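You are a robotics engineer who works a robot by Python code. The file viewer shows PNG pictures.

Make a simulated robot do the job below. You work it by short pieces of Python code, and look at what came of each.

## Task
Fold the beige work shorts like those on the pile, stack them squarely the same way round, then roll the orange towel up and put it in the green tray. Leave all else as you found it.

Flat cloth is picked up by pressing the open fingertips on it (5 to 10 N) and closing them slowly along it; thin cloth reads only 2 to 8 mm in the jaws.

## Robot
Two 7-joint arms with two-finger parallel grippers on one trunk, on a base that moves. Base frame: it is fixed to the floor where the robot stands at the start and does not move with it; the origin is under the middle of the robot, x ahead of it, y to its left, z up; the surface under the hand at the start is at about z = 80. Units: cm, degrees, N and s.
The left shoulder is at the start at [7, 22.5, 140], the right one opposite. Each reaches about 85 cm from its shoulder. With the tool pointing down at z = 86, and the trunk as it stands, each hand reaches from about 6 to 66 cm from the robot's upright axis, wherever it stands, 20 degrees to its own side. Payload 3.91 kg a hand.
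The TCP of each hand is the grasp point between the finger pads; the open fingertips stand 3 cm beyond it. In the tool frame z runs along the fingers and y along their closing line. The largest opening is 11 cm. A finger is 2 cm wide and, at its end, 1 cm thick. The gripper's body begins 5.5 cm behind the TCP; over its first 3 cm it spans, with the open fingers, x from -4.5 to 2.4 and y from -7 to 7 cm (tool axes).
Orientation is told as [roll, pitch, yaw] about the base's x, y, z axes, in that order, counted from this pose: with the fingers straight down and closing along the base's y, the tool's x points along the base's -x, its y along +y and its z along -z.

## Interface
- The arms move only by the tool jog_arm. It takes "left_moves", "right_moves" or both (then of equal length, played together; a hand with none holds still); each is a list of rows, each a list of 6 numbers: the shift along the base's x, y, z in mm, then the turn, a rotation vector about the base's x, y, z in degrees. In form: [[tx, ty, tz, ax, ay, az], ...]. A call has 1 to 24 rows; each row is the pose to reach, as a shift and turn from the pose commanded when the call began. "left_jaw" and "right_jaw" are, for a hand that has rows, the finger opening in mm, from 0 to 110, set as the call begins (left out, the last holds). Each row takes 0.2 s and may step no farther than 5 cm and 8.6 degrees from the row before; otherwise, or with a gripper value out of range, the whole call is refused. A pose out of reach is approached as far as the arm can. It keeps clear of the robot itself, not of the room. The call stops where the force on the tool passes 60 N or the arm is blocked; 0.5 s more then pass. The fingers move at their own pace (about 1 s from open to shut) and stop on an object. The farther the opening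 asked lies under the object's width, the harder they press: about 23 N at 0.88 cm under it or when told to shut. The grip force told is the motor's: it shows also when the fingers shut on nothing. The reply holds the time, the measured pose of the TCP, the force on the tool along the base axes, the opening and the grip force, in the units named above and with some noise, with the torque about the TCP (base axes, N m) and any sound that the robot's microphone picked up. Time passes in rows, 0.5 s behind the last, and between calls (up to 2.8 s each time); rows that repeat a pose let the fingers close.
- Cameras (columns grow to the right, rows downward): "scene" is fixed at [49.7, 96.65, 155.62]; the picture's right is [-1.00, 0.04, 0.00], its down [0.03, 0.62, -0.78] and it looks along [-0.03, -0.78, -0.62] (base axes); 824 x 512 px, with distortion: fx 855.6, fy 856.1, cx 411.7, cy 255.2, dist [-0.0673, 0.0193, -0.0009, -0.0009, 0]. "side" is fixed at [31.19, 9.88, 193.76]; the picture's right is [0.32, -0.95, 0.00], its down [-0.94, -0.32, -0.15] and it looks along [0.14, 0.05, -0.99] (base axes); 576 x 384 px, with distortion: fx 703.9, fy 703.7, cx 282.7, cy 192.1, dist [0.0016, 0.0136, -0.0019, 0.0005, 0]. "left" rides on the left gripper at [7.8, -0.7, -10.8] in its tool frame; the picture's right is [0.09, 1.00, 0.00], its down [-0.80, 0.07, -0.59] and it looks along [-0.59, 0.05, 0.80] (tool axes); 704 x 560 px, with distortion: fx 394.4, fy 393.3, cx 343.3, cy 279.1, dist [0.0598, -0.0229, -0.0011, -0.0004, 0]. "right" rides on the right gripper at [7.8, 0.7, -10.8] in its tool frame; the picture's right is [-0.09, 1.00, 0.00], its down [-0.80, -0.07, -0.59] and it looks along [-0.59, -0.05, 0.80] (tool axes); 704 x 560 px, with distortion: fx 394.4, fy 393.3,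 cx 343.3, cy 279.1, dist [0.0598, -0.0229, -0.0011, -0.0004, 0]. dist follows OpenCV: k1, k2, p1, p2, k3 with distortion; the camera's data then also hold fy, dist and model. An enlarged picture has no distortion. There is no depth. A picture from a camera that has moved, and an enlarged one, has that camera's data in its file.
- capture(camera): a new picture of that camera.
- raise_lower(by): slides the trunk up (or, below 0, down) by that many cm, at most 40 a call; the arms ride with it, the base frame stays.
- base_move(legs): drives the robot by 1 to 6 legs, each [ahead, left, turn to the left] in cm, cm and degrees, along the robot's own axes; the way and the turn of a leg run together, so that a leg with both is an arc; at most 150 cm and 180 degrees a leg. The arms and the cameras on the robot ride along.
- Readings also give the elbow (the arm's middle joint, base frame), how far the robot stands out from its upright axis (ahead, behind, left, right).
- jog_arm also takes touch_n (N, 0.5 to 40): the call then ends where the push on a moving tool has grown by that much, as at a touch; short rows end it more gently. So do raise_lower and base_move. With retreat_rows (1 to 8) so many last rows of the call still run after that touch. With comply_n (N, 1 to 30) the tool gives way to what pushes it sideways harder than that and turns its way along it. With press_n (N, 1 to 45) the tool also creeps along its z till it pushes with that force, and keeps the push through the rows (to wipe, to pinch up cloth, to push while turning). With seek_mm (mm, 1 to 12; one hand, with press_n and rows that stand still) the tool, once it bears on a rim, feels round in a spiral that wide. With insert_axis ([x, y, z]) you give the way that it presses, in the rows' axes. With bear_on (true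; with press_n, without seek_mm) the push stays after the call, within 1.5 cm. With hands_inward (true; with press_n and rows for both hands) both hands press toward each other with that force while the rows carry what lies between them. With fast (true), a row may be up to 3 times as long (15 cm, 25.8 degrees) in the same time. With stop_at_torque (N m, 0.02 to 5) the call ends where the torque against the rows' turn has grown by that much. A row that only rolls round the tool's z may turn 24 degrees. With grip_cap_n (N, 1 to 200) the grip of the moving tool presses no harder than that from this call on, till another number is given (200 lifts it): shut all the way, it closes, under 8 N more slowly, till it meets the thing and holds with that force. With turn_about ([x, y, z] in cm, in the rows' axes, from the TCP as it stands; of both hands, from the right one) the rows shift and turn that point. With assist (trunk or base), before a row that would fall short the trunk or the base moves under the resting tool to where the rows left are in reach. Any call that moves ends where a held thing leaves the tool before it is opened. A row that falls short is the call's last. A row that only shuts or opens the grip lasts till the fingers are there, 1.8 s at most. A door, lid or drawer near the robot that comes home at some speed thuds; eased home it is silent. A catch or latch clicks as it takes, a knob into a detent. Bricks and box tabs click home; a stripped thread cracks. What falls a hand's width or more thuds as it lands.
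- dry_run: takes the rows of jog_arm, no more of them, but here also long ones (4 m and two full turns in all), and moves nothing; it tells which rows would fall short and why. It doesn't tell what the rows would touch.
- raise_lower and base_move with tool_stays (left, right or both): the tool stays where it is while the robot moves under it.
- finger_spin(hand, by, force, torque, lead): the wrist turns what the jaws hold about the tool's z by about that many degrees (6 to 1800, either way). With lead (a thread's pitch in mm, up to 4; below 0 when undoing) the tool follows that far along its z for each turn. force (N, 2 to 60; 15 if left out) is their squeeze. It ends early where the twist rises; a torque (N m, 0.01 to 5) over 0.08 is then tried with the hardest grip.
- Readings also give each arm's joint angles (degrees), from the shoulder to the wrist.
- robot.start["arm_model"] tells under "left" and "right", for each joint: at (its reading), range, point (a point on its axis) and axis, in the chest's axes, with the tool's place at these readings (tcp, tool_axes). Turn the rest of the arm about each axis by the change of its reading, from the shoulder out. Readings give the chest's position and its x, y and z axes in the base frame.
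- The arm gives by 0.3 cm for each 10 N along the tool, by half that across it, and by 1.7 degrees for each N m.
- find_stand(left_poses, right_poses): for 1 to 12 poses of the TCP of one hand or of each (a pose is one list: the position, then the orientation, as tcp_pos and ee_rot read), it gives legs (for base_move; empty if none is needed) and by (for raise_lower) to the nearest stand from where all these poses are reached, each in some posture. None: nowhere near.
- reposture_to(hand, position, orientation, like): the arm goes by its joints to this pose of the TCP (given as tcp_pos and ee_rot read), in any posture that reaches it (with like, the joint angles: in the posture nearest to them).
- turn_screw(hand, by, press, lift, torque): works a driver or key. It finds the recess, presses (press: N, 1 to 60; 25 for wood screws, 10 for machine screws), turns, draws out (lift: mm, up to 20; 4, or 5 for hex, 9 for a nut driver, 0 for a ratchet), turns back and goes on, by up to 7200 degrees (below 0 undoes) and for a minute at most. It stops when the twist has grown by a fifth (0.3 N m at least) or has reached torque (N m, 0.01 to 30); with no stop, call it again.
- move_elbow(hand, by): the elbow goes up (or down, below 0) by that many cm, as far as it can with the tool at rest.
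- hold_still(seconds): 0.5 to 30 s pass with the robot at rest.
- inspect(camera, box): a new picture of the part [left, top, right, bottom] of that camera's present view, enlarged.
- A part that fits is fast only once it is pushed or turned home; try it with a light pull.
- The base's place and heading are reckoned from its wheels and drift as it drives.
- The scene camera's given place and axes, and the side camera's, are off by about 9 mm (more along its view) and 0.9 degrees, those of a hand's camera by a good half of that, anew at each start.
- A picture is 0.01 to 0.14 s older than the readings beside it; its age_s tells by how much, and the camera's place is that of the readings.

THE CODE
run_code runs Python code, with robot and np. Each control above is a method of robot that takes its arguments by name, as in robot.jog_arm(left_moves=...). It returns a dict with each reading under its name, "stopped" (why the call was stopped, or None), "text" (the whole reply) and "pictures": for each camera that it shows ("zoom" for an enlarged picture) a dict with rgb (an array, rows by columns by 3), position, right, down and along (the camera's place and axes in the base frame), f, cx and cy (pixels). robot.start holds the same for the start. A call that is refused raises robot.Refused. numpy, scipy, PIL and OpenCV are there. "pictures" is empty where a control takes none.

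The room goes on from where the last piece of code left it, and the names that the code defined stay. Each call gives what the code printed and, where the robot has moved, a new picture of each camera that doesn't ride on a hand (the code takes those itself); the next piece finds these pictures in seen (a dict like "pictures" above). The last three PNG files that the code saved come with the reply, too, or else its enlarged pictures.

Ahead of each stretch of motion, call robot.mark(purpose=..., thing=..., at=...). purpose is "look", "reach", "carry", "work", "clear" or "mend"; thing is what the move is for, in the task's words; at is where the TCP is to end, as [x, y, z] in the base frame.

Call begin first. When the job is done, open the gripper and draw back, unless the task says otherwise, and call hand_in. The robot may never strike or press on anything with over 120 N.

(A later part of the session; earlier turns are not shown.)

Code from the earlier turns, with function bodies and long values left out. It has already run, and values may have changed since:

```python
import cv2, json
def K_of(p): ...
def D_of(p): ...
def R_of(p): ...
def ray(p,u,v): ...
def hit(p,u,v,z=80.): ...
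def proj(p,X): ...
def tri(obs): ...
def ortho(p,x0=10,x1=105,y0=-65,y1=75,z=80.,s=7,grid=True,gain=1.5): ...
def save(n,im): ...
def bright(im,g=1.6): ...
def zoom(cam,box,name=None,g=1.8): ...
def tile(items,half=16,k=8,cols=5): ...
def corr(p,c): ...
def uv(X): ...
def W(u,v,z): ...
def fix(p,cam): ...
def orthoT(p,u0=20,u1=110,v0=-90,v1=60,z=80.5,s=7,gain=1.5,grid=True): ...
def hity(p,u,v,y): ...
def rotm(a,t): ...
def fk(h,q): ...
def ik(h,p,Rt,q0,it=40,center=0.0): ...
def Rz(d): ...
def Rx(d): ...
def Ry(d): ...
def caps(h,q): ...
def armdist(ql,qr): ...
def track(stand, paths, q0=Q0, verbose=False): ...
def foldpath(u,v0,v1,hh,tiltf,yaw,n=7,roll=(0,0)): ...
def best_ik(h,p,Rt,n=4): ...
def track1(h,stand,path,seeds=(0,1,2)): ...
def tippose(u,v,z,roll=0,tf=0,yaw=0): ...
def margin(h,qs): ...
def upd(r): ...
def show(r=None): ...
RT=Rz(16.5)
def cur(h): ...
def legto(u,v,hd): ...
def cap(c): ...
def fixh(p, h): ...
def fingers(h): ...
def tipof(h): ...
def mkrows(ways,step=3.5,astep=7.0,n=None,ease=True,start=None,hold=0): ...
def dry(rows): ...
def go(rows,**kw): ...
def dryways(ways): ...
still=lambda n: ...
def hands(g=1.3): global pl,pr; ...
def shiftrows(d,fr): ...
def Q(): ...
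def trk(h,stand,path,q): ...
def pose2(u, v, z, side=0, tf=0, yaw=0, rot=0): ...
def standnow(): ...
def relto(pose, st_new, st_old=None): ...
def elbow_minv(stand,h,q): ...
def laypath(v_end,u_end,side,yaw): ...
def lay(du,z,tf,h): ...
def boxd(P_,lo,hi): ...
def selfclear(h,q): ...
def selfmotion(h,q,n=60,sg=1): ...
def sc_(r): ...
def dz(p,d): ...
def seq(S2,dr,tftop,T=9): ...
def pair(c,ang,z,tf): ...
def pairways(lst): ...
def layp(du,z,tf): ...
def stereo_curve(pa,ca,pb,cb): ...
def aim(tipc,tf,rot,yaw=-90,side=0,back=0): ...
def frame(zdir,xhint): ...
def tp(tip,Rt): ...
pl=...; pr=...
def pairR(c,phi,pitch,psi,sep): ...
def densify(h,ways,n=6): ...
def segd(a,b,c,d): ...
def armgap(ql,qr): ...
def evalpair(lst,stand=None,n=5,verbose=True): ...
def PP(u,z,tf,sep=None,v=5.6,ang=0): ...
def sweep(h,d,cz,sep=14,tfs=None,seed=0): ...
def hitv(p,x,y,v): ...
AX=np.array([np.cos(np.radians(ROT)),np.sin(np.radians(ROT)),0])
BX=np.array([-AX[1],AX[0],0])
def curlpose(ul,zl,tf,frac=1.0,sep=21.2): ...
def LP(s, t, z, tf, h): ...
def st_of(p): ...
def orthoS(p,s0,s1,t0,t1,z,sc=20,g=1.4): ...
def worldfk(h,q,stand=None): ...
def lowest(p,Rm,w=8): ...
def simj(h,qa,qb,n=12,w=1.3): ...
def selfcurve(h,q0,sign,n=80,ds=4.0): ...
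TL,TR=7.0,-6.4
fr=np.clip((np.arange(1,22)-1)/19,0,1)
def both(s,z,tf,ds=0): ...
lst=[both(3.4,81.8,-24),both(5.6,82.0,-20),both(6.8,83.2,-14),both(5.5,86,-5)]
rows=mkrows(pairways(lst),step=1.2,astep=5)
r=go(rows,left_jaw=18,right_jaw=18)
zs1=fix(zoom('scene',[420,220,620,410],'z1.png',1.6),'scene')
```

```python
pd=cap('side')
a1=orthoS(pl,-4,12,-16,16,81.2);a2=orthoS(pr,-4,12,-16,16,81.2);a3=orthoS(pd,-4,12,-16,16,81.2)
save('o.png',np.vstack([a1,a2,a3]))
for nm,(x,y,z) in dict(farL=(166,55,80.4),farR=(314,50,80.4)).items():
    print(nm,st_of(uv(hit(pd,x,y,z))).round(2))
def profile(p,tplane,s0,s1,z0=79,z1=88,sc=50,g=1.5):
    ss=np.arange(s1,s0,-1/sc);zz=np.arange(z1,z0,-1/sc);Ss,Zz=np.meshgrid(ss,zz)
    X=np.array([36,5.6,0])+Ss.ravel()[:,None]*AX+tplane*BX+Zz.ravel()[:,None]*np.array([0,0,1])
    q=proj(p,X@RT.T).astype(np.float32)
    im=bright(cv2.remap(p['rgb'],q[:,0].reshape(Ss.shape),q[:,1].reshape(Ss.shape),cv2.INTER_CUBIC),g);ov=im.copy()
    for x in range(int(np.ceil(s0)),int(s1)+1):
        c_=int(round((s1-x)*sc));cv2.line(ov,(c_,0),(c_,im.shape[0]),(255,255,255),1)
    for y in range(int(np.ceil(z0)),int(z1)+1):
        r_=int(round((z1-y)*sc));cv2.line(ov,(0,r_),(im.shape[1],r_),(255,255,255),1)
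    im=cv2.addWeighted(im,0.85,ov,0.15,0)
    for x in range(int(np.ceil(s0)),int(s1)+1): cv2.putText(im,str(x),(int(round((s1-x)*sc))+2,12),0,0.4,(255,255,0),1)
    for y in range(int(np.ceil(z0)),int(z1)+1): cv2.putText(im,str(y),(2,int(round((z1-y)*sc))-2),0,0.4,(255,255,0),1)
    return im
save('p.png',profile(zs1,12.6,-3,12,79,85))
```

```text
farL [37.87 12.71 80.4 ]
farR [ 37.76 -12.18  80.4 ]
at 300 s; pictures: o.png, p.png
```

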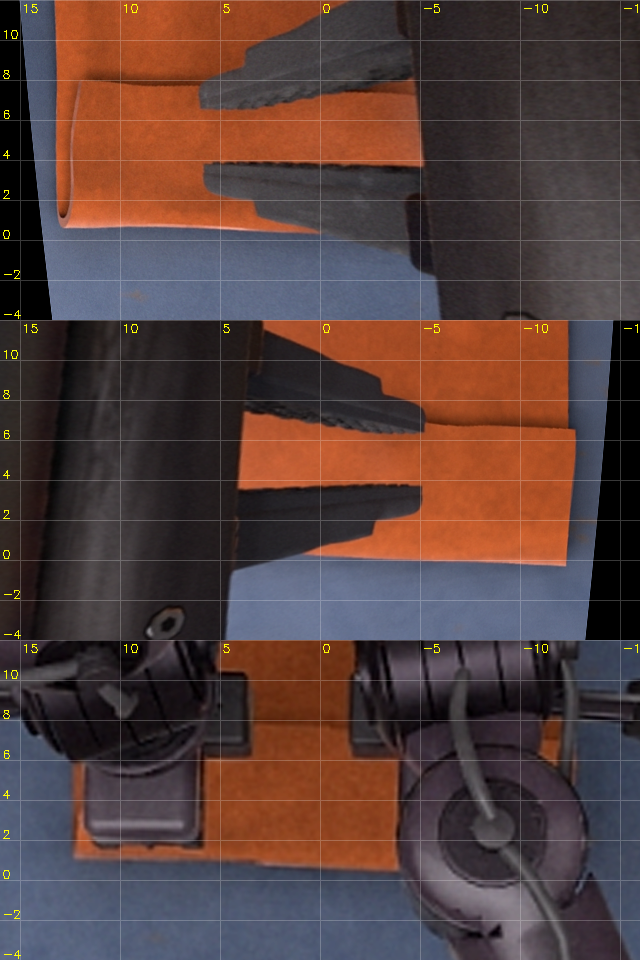

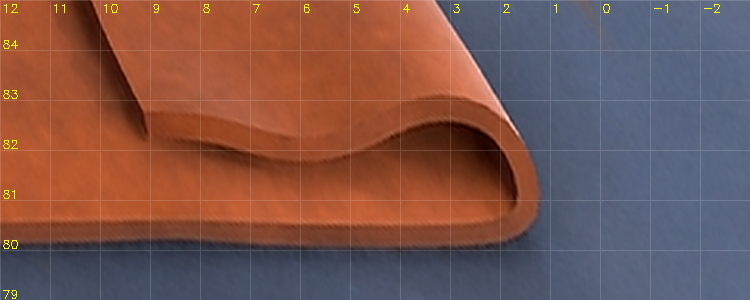

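```python
def two(sl,sr,z,tf): return {'left':LP(sl,TL,z,tf,'left'),'right':LP(sr,TR,z,tf,'right')}
lst=[two(4.3,3.6,84.3,0),two(4.1,3.3,81.6,0),two(3.9,3.1,80.72,0),two(2.6,2.1,80.65,0),two(-0.2,-0.2,80.65,0),two(0.1,0.1,81.6,0),two(0.1,0.1,83.2,0)]
rows=mkrows(pairways(lst),step=0.85,astep=5)
r=dry(rows); assert 'every row' in r['text']
robot.mark(purpose='mend',thing='orange towel',at=list(map(float,W(*lst[-1]['left'][0]))))
r=go(rows,left_jaw=90,right_jaw=90,grip_cap_n=200)
hands(1.2)
zs1=fix(zoom('scene',[440,250,620,410],'z1.png',1.6),'scene')
a1=orthoS(pl,-6,10,-16,16,81.2);a2=orthoS(pr,-6,10,-16,16,81.2)
save('o.png',np.vstack([a1,a2]))
```

```text
DRY 17 every row is in reach
t 303.2 stopped: None | base uv [6.5 5.6] hd -0.1 chest z 143.98
  left tip [35.58 12.62 83.28] dir [ 0.01  0.   -1.  ] y [1.   0.07 0.01] w 9.04 F [-0.6  0.1 -1.4] q [62, 20, -122, 93, -49, -29, 75] elb [ 38.  36. 129.]
  right tip [36.58 -0.84 83.2 ] dir [-0.  0. -1.] y [-1.   -0.08  0.  ] w 8.95 F [ 0.3  1.  -3.7] q [-15, 5, -34, 94, 19, -78, -79] elb [  7. -19. 115.]
   ["left joints allow a turn about the tool's z of: [260.0, -280.0]", "right joints allow a turn about the tool's z of: [70.0, -250.0]"]
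at 303 s; pictures: scene, side, r.png, z1.png, o.png
```

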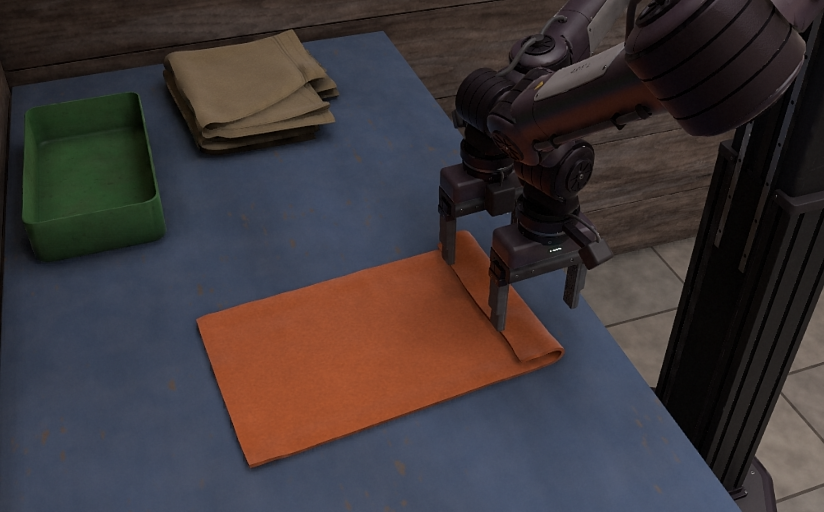

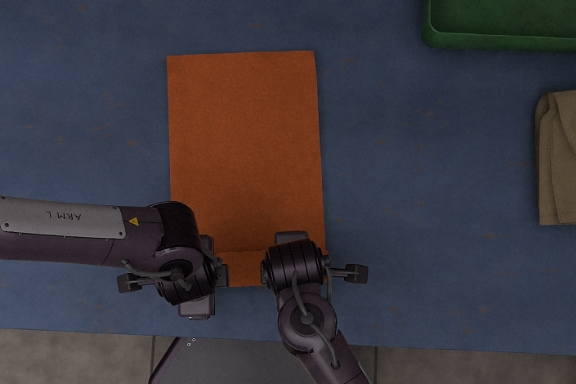

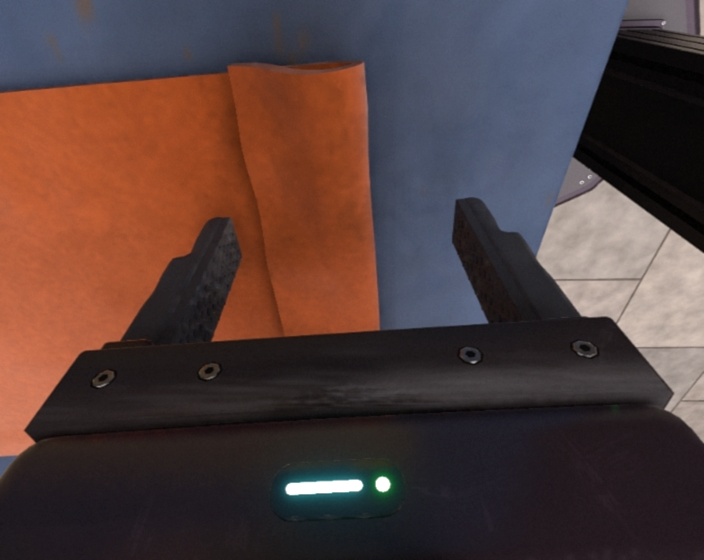

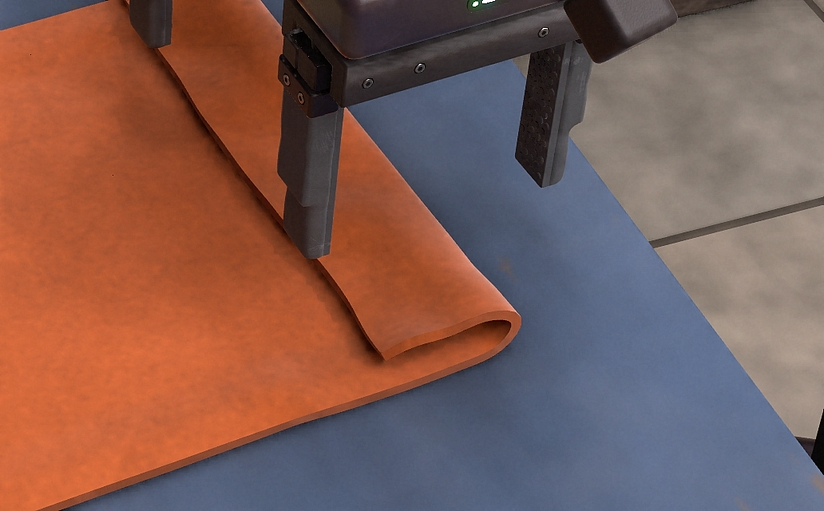

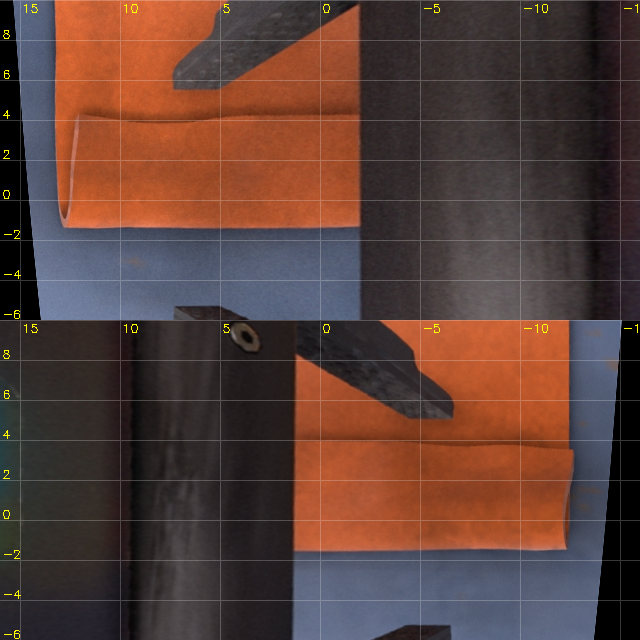

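```python
lst=[two(-0.5,-0.5,83.0,2),two(-0.7,-0.7,82.4,3),two(-0.7,-0.7,81.2,4)]
rows=mkrows(pairways(lst),step=0.5,astep=5)
for h in rows: rows[h]=[rows[h][0]]+rows[h]
r=dry(rows); assert 'every row' in r['text']
robot.mark(purpose='reach',thing='orange towel',at=list(map(float,W(*lst[-1]['left'][0]))))
r=go(rows,left_jaw=34,right_jaw=34)
r=go({'left_moves':still(4),'right_moves':still(4)},press_n=7)
hands(1.2)
zs1=fix(zoom('scene',[440,250,620,410],'z1.png',1.6),'scene')
```

```text
DRY 8 every row is in reach
t 305.1 stopped: None | base uv [6.5 5.6] hd -0.1 chest z 143.97
  left tip [34.71 12.49 81.14] dir [ 0.06  0.01 -1.  ] y [0.99 0.08 0.06] w 3.43 F [-0.6  0.6  0.9] q [58, 18, -124, 91, -44, -34, 74] elb [ 37.  36. 128.]
  right tip [35.83 -0.87 81.19] dir [ 0.07  0.   -1.  ] y [-0.99 -0.08 -0.07] w 3.4 F [-0.2  0.4 -1.3] q [-17, 7, -36, 92, 20, -70, -78] elb [  6. -19. 115.]
   ["left joints allow a turn about the tool's z of: [260.0, -270.0]", "right joints allow a turn about the tool's z of: [50.0, -250.0]"]
t 306.3 stopped: None | base uv [6.5 5.6] hd -0.1 chest z 143.99
  left tip [34.64 12.49 80.62] dir [ 0.06  0.01 -1.  ] y [0.99 0.08 0.06] w 3.45 F [ 0.3 -0.7  2.8] q [58, 18, -124, 90, -44, -34, 73] elb [ 37.  36. 128.]
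  right tip [35.93 -0.81 80.46] dir [ 0.07  0.   -1.  ] y [-0.99 -0.08 -0.07] w 3.4 F [ 0.5 -1.1  4.7] q [-17, 6, -36, 90, 19, -68, -77] elb [  6. -19. 115.]
   ["left joints allow a turn about the tool's z of: [260.0, -270.0]", "right joints allow a turn about the tool's z of: [50.0, -250.0]"]
at 306 s; pictures: scene, side, l.png, r.png, z1.png
```

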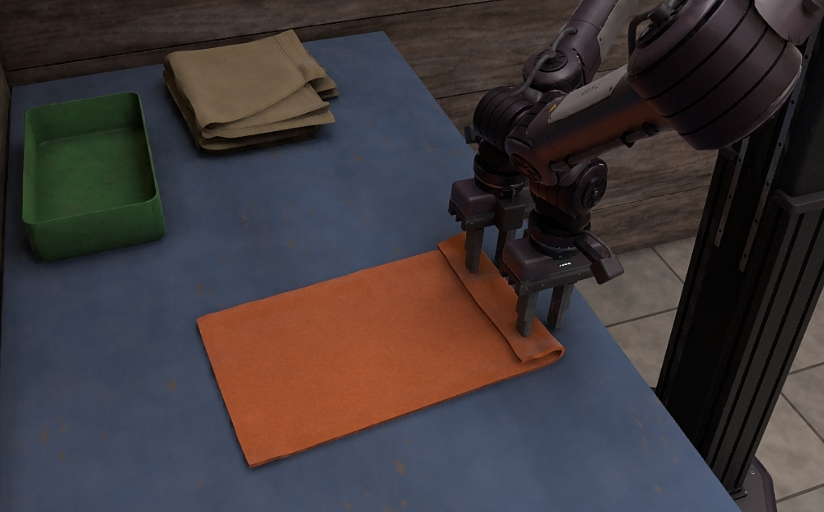

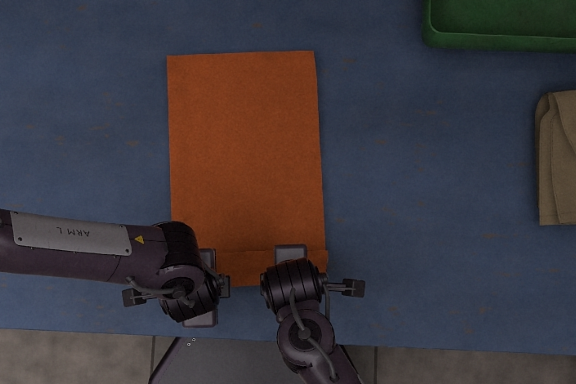

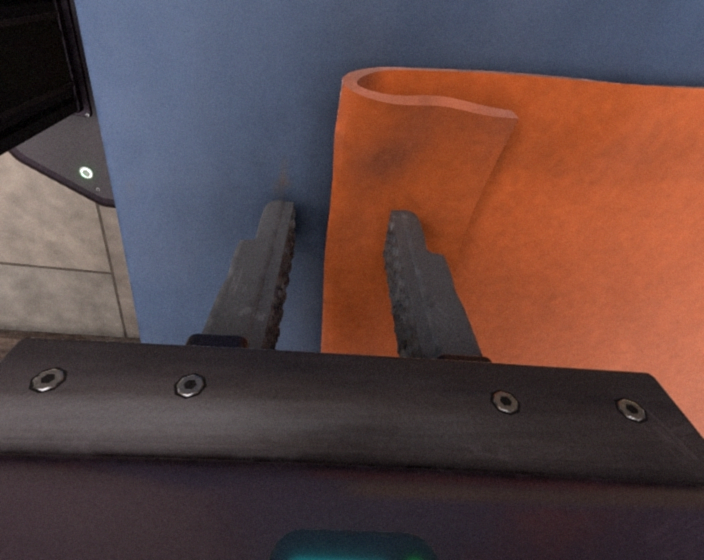

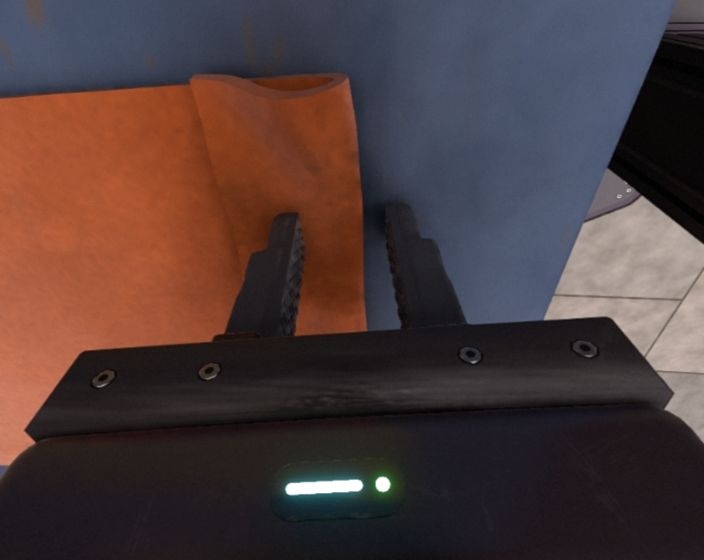

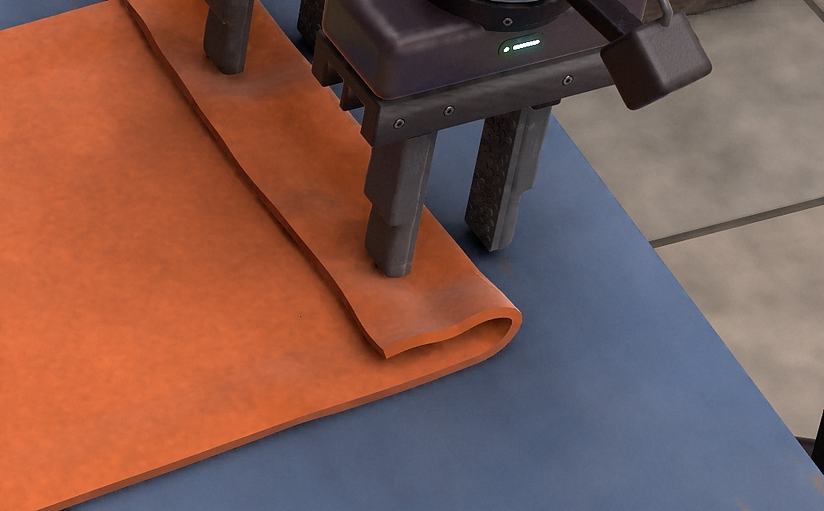

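```python
fr=np.clip((np.arange(1,15)-1)/10,0,1)
rows={'left_moves':shiftrows(AX*1.4,fr),'right_moves':shiftrows(AX*1.4,fr)}
robot.mark(purpose='work',thing='orange towel',at=list(map(float,W(*LP(0.7,TL,80.6,4,'left')[0]))))
r=go(rows,left_jaw=0,right_jaw=0,grip_cap_n=7.5,press_n=5)
hands(1.2)
zs1=fix(zoom('scene',[440,250,620,410],'z1.png',1.6),'scene')
```

```text
t 312.0 stopped: None | base uv [6.5 5.6] hd -0.1 chest z 143.99
  left tip [36.   12.58 80.6 ] dir [ 0.07  0.01 -1.  ] y [0.99 0.08 0.07] w 0.53 F [-2.7  0.2  5.6] q [58, 18, -123, 88, -44, -33, 72] elb [ 37.  36. 128.]
  right tip [37.32 -0.68 80.54] dir [ 0.08  0.01 -1.  ] y [-0.99 -0.07 -0.08] w 0.48 F [-2.5 -0.6  4.5] q [-15, 5, -34, 89, 18, -69, -77] elb [  7. -19. 115.]
   ["left joints allow a turn about the tool's z of: [260.0, -270.0]", "right joints allow a turn about the tool's z of: [50.0, -250.0]"]
at 312 s; pictures: scene, side, l.png, r.png, z1.png
```

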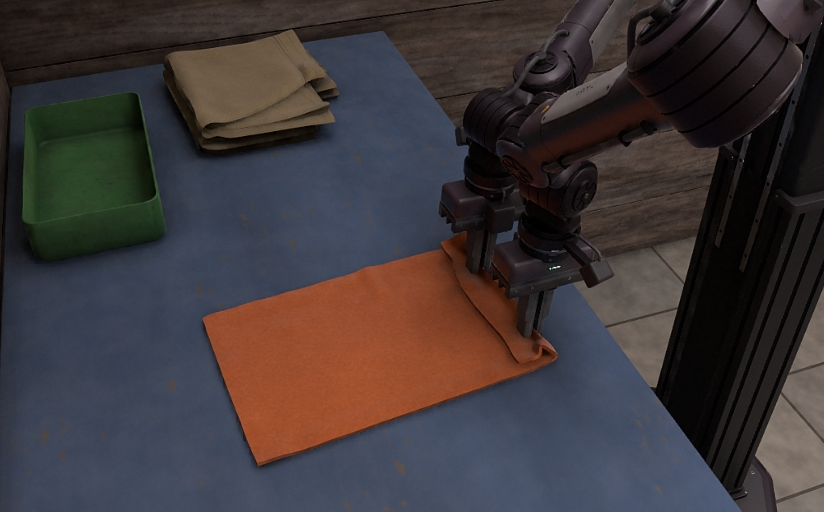

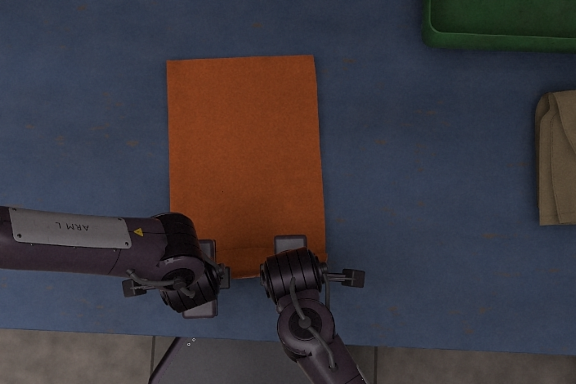

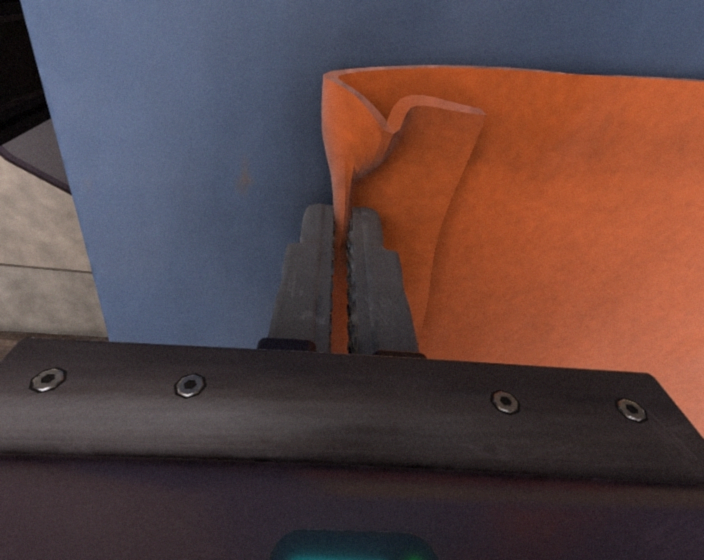

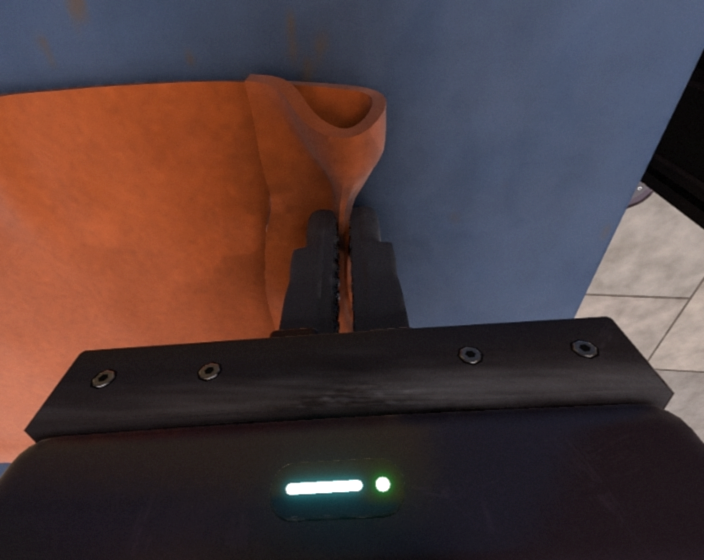

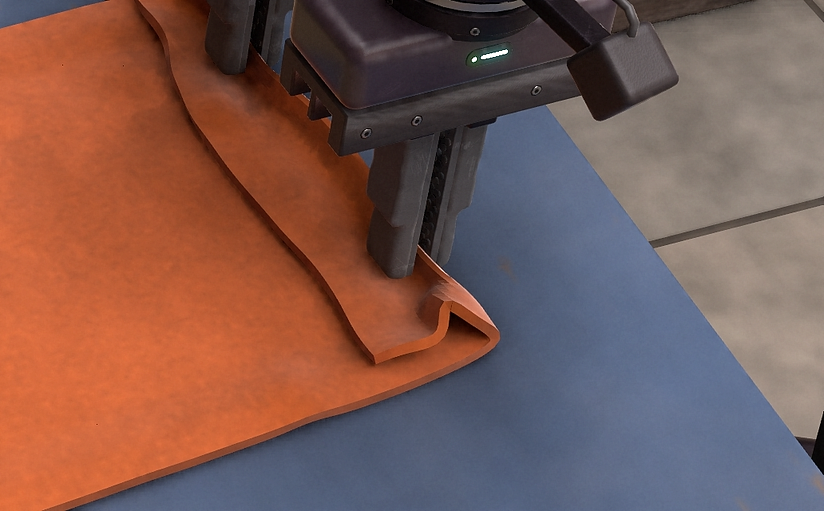

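```python
lst=[both(1.4,82.8,-2),both(3.4,84.9,-10),both(7.0,85.4,-20)]
rows=mkrows(pairways(lst),step=1.2,astep=5)
r=dry(rows); assert 'every row' in r['text']
robot.mark(purpose='work',thing='orange towel',at=list(map(float,W(*both(9.5,82,-20)['left'][0]))))
r=go(rows,grip_cap_n=15)
hands(1.2)
zs1=fix(zoom('scene',[410,250,590,410],'z1.png',1.6),'scene')
```

```text
DRY 10 every row is in reach
t 314.4 stopped: None | base uv [6.5 5.6] hd -0.1 chest z 143.97
  left tip [42.6  13.12 85.18] dir [-0.34 -0.03 -0.94] y [ 0.94  0.08 -0.35] w 0.46 F [-0.8  0.2 -1.3] q [64, 13, -114, 66, -63, 6, 60] elb [ 40.  33. 130.]
  right tip [43.5  -0.2  85.16] dir [-0.35 -0.03 -0.94] y [-0.93 -0.08  0.35] w 0.48 F [ 0.7  1.  -3.2] q [6, -8, -22, 71, 11, -98, -82] elb [ 18. -12. 115.]
   ["left joints allow a turn about the tool's z of: [250.0, -130.0]", "right joints allow a turn about the tool's z of: [50.0, -70.0]"]
at 315 s; pictures: scene, side, l.png, r.png, z1.png
```

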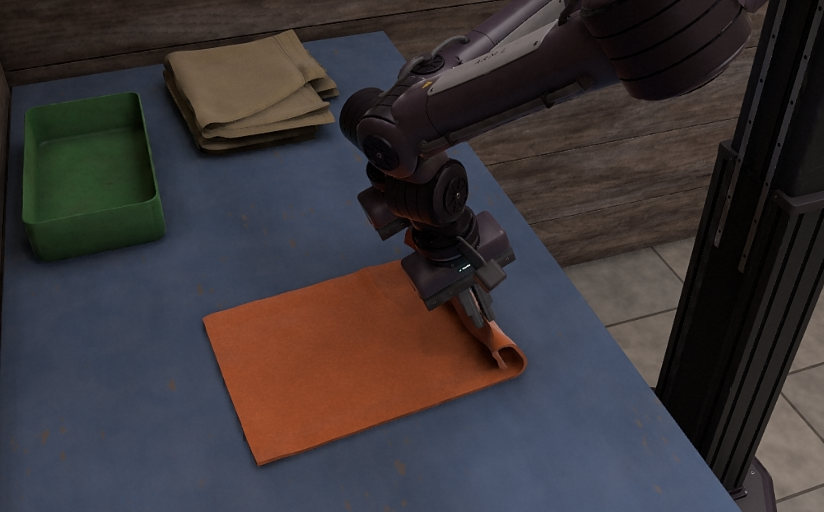

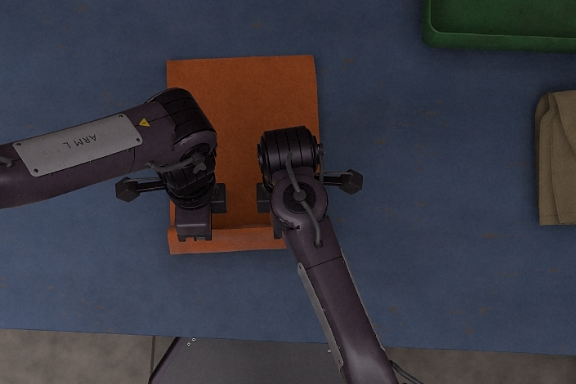

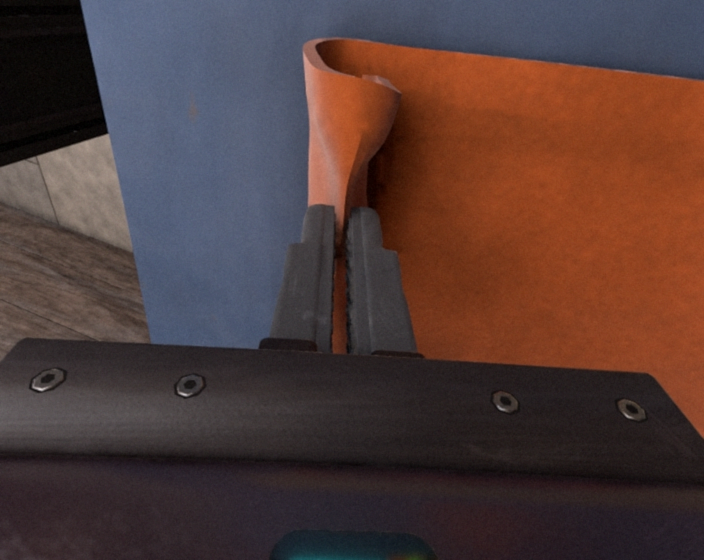

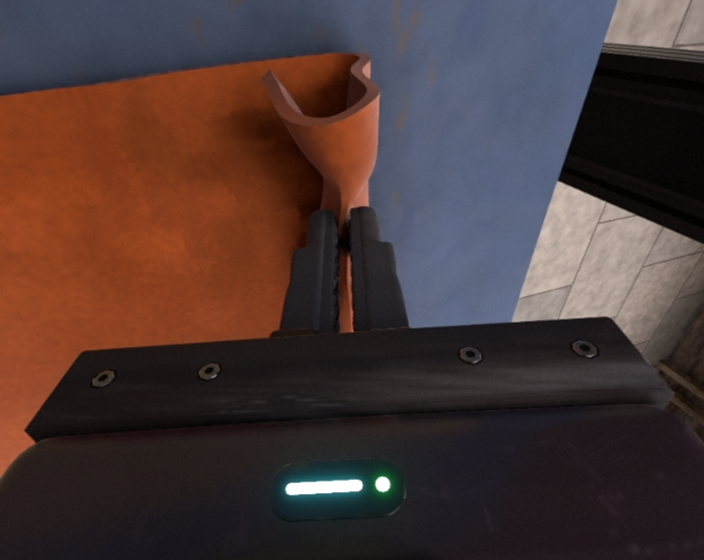

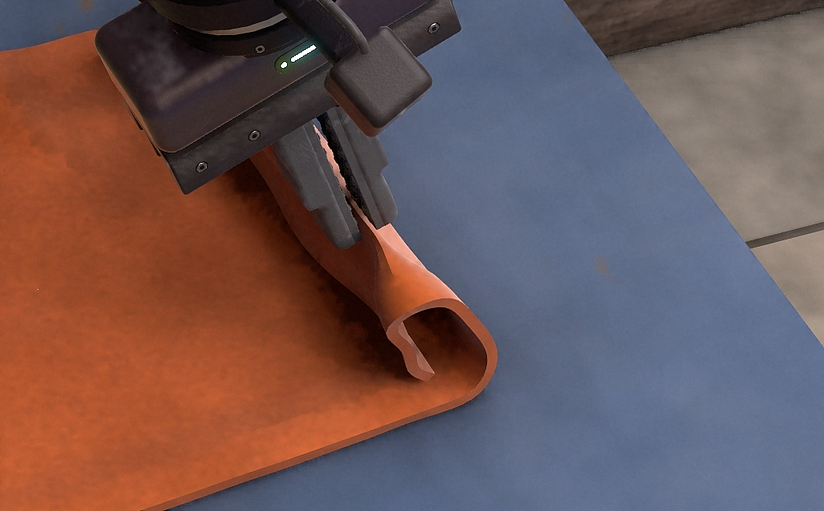

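```python
for tf in (-20,-18,-16,-14):
    lst=[both(8.6,84.0,tf),both(9.7,82.8,tf),both(9.4,81.8,tf)]
    rows=mkrows(pairways(lst),step=0.9,astep=5)
    r=dry(rows)
    if 'every row' in r['text']: break
assert 'every row' in r['text']
r=go(rows)
hands(1.2)
zs1=fix(zoom('scene',[410,250,590,410],'z1.png',1.6),'scene')
```

```text
DRY 7 right hand would fall short: row 3, 4, 5, 6, 7 (row 3: the arm would meet the robot's body; short by 1.0 cm and 0.0 degrees; another posture of the arm reaches the last pose; with assist the robot looks for a place from which the rows are in reach)
DRY 7 every row is in reach
t 317.6 stopped: None | base uv [6.5 5.6] hd -0.1 chest z 143.92
  left tip [44.82 13.38 81.85] dir [-0.31 -0.03 -0.95] y [ 0.95  0.07 -0.31] w 0.46 F [-1.4 -0.7  0.8] q [61, 8, -116, 54, -60, 7, 55] elb [ 39.  31. 129.]
  right tip [45.91 -0.13 81.82] dir [-0.31 -0.02 -0.95] y [-0.95 -0.07  0.31] w 0.48 F [1.4 2.2 0.1] q [11, -8, -17, 60, -7, -90, -69] elb [ 21. -12. 115.]
   ["left joints allow a turn about the tool's z of: [250.0, -250.0]", "right joints allow a turn about the tool's z of: [0.0, -240.0]"]
at 318 s; pictures: scene, side, l.png, r.png, z1.png
```

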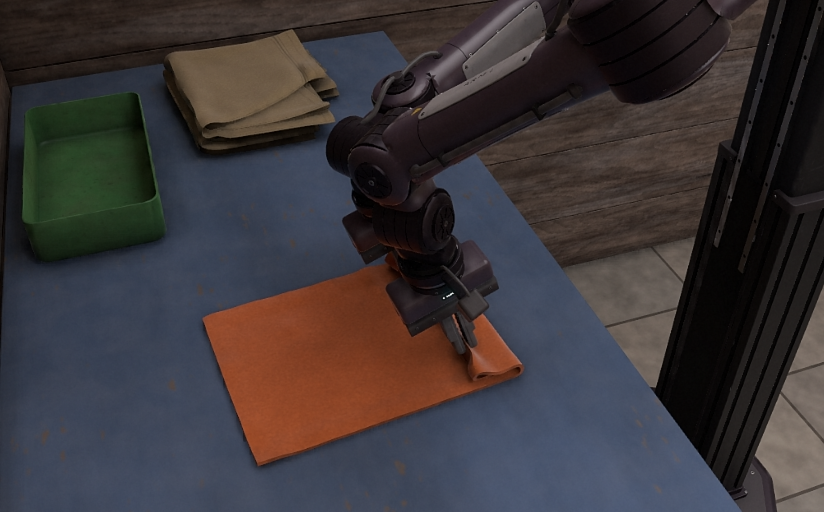

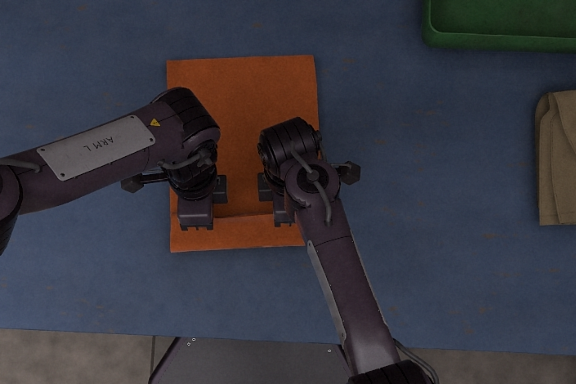

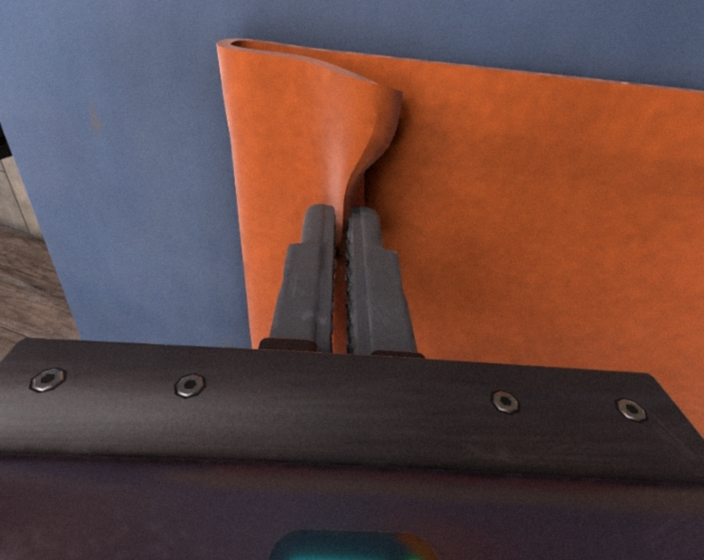

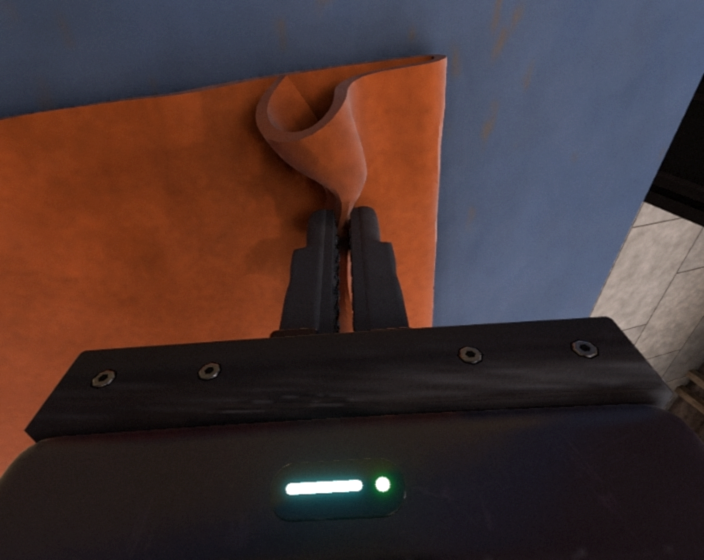

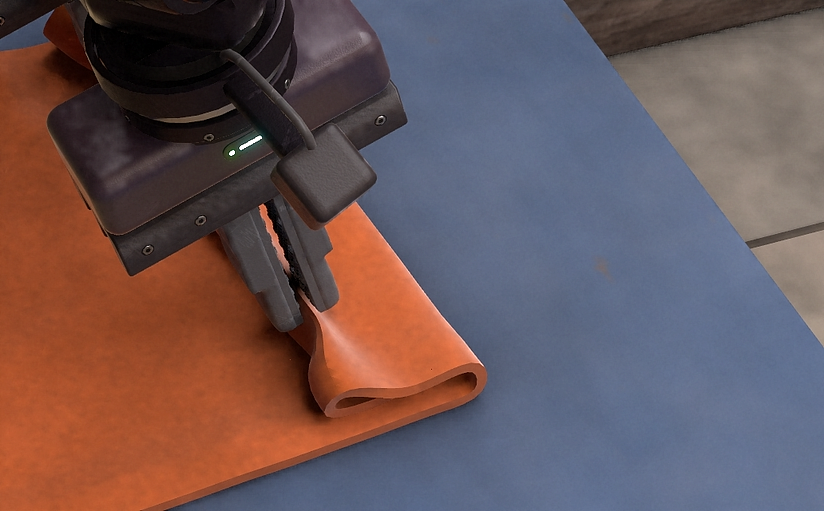

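```python
lst=[both(10.5,81.9,-15),both(11.2,82.2,-12),both(11.2,83.8,-8),both(9.8,86,-2)]
rows=mkrows(pairways(lst),step=0.9,astep=5)
for h in rows: rows[h]=still(1)+rows[h]
r=dry(rows); assert 'every row' in r['text']
robot.mark(purpose='clear',thing='orange towel',at=list(map(float,W(*lst[-1]['left'][0]))))
r=go(rows,left_jaw=28,right_jaw=28,grip_cap_n=200)
hands(1.2)
zs1=fix(zoom('scene',[390,230,590,410],'z1.png',1.6),'scene')
```

```text
DRY 10 every row is in reach
t 320.8 stopped: None | base uv [6.5 5.6] hd -0.1 chest z 143.97
  left tip [45.24 13.34 86.03] dir [-0.04  0.   -1.  ] y [ 1.    0.09 -0.04] w 2.76 F [-0.1  0.4 -1.2] q [67, 19, -116, 82, -55, -15, 68] elb [ 40.  36. 132.]
  right tip [46.28 -0.02 85.96] dir [-0.04  0.   -1.  ] y [-1.   -0.08  0.04] w 2.78 F [ 1.2  0.1 -0.6] q [0, 0, -26, 84, -5, -86, -64] elb [ 15. -16. 114.]
   ["left joints allow a turn about the tool's z of: [260.0, -280.0]", "right joints allow a turn about the tool's z of: [110.0, -250.0]"]
at 321 s; pictures: scene, side, l.png, r.png, z1.png
```

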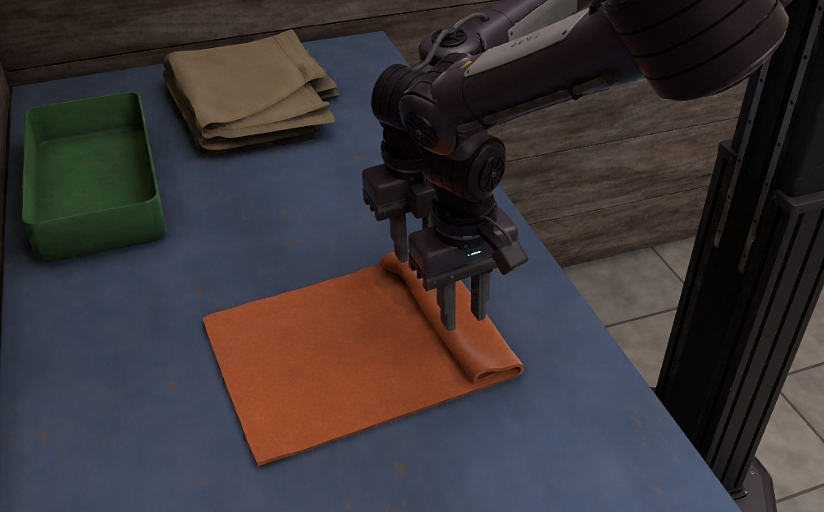

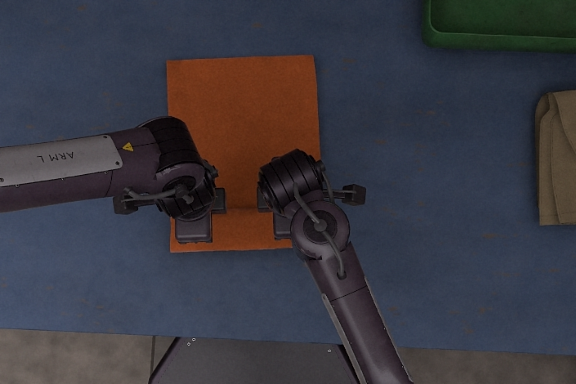

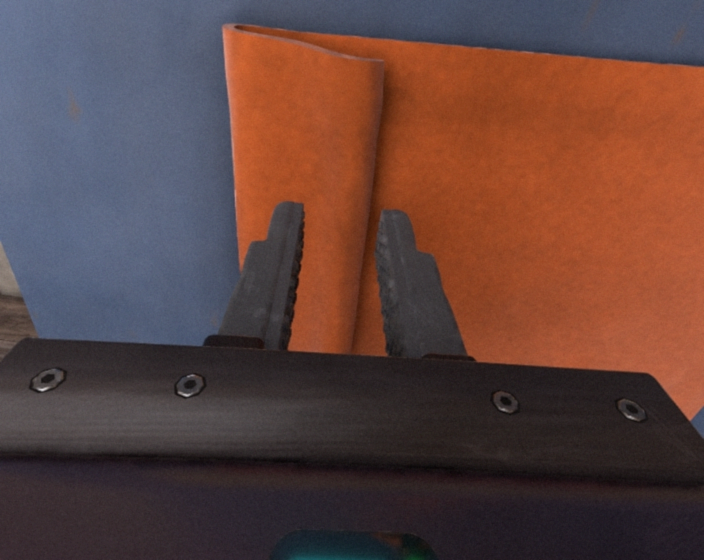

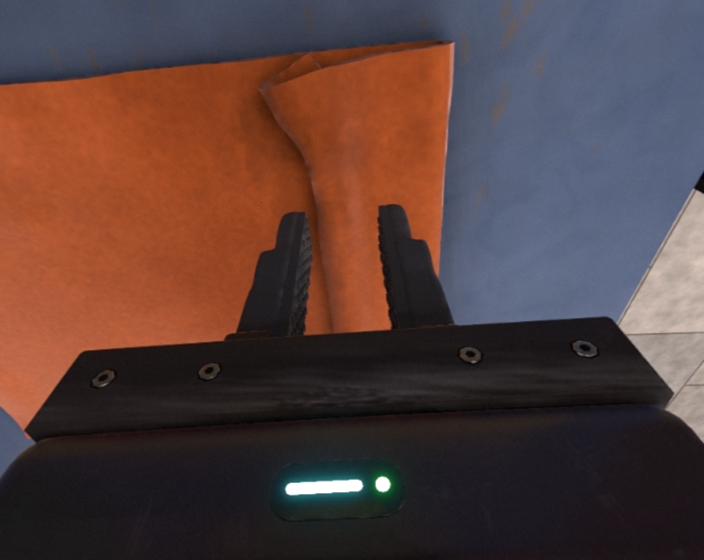

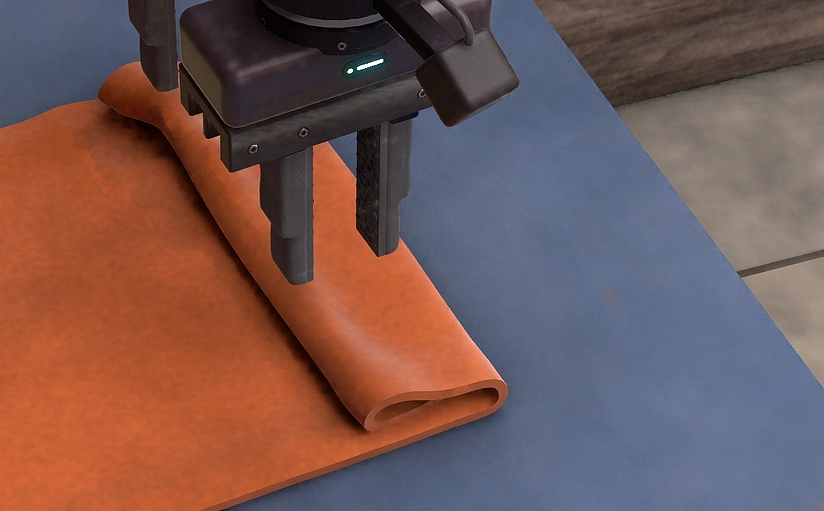

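```python
pd=cap('side')
a1=orthoS(pl,0,16,-16,16,81.2);a2=orthoS(pr,0,16,-16,16,81.2);a3=orthoS(pd,0,16,-16,16,81.2)
save('o.png',np.vstack([a1,a2,a3]))
for nm,(x,y,z) in dict(farL=(166,60,80.4),farR=(314,55,80.4)).items():
    print(nm,st_of(uv(hit(pd,x,y,z))).round(2))
save('p.png',profile(zs1,12.6,2,15,79,85))
zr=zoom('right',[230,10,480,210],'zr.png',1.4)
```

```text
farL [37.   12.73 80.4 ]
farR [ 36.88 -12.14  80.4 ]
at 321 s; pictures: o.png, p.png, zr.png
```

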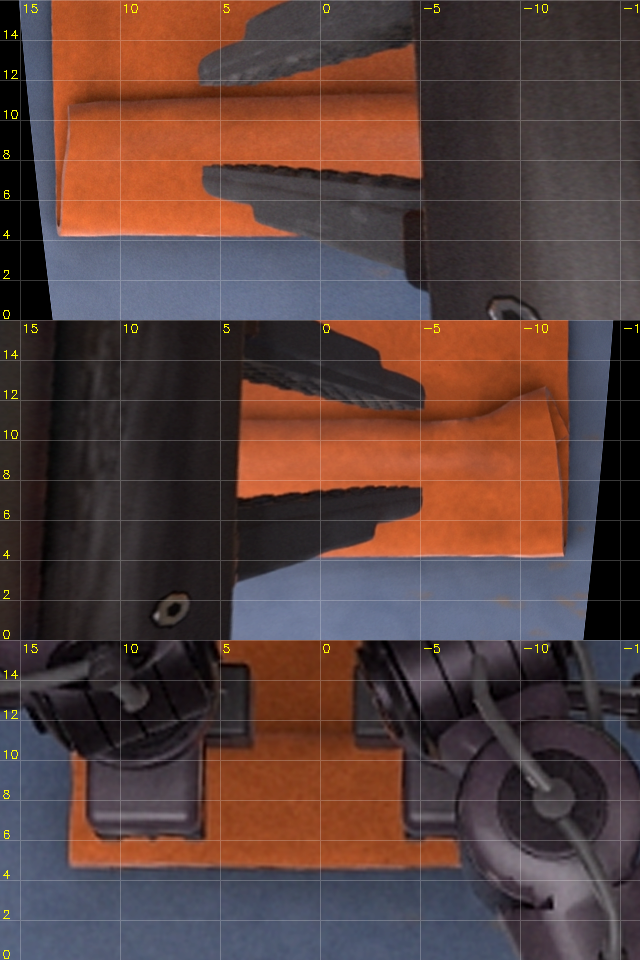

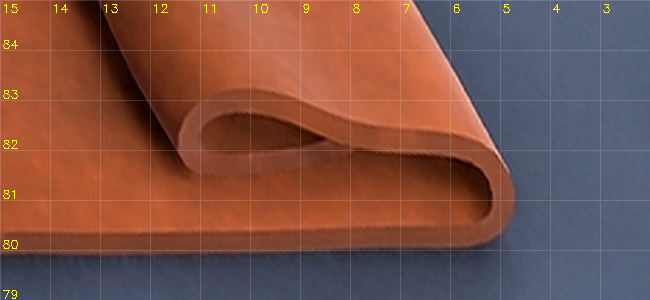

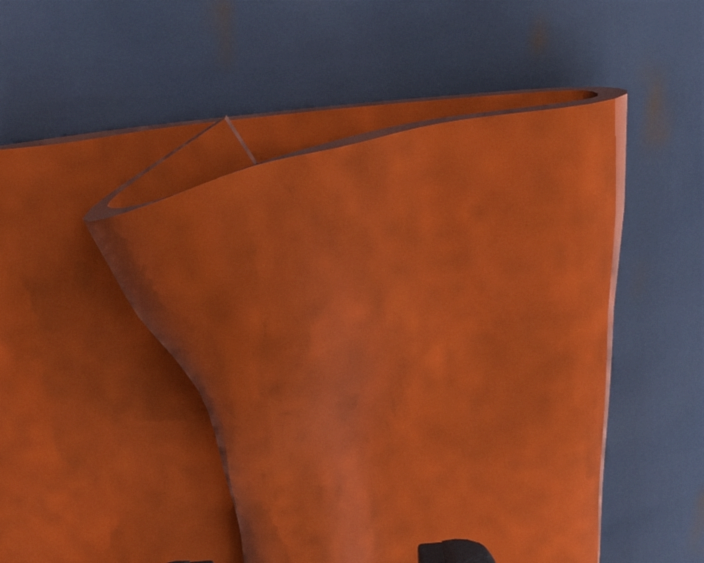

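```python
TL,TR=8.0,-8.4
def farface(sl,sr,zf,tf,w):
    a=np.radians(tf);return two(sl-w/2*np.cos(a),sr-w/2*np.cos(a),zf-w/2*np.sin(a),tf)
lst=[farface(13.2,13.6,83.6,-9,9),farface(12.6,13.2,81.6,-13,9),farface(12.1,12.7,80.82,-14,9),farface(10.6,10.9,80.8,-14,9),farface(6.8,6.8,80.8,-14,9)]
rows=mkrows(pairways(lst),step=0.8,astep=4)
r=dry(rows); assert 'every row' in r['text']
robot.mark(purpose='work',thing='orange towel',at=list(map(float,W(*lst[-1]['left'][0]))))
r=go(rows,left_jaw=90,right_jaw=90)
hands(1.2)
zs1=fix(zoom('scene',[410,250,590,410],'z1.png',1.6),'scene')
```

```text
DRY 16 every row is in reach
t 324.4 stopped: None | base uv [6.5 5.6] hd -0.1 chest z 143.98
  left tip [37.74 13.79 81.86] dir [-0.23 -0.01 -0.97] y [ 0.97  0.08 -0.23] w 8.97 F [-0.6  1.3  0. ] q [60, 18, -117, 77, -54, -8, 65] elb [ 38.  35. 129.]
  right tip [39.06 -2.58 81.93] dir [-0.24 -0.02 -0.97] y [-0.97 -0.08  0.24] w 8.99 F [ 2.6 -0.7 -1.8] q [-5, -2, -20, 80, -8, -89, -66] elb [ 12. -15. 114.]
   ["left joints allow a turn about the tool's z of: [250.0, -280.0]", "right joints allow a turn about the tool's z of: [140.0, -250.0]"]
at 325 s; pictures: scene, side, l.png, r.png, z1.png
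```

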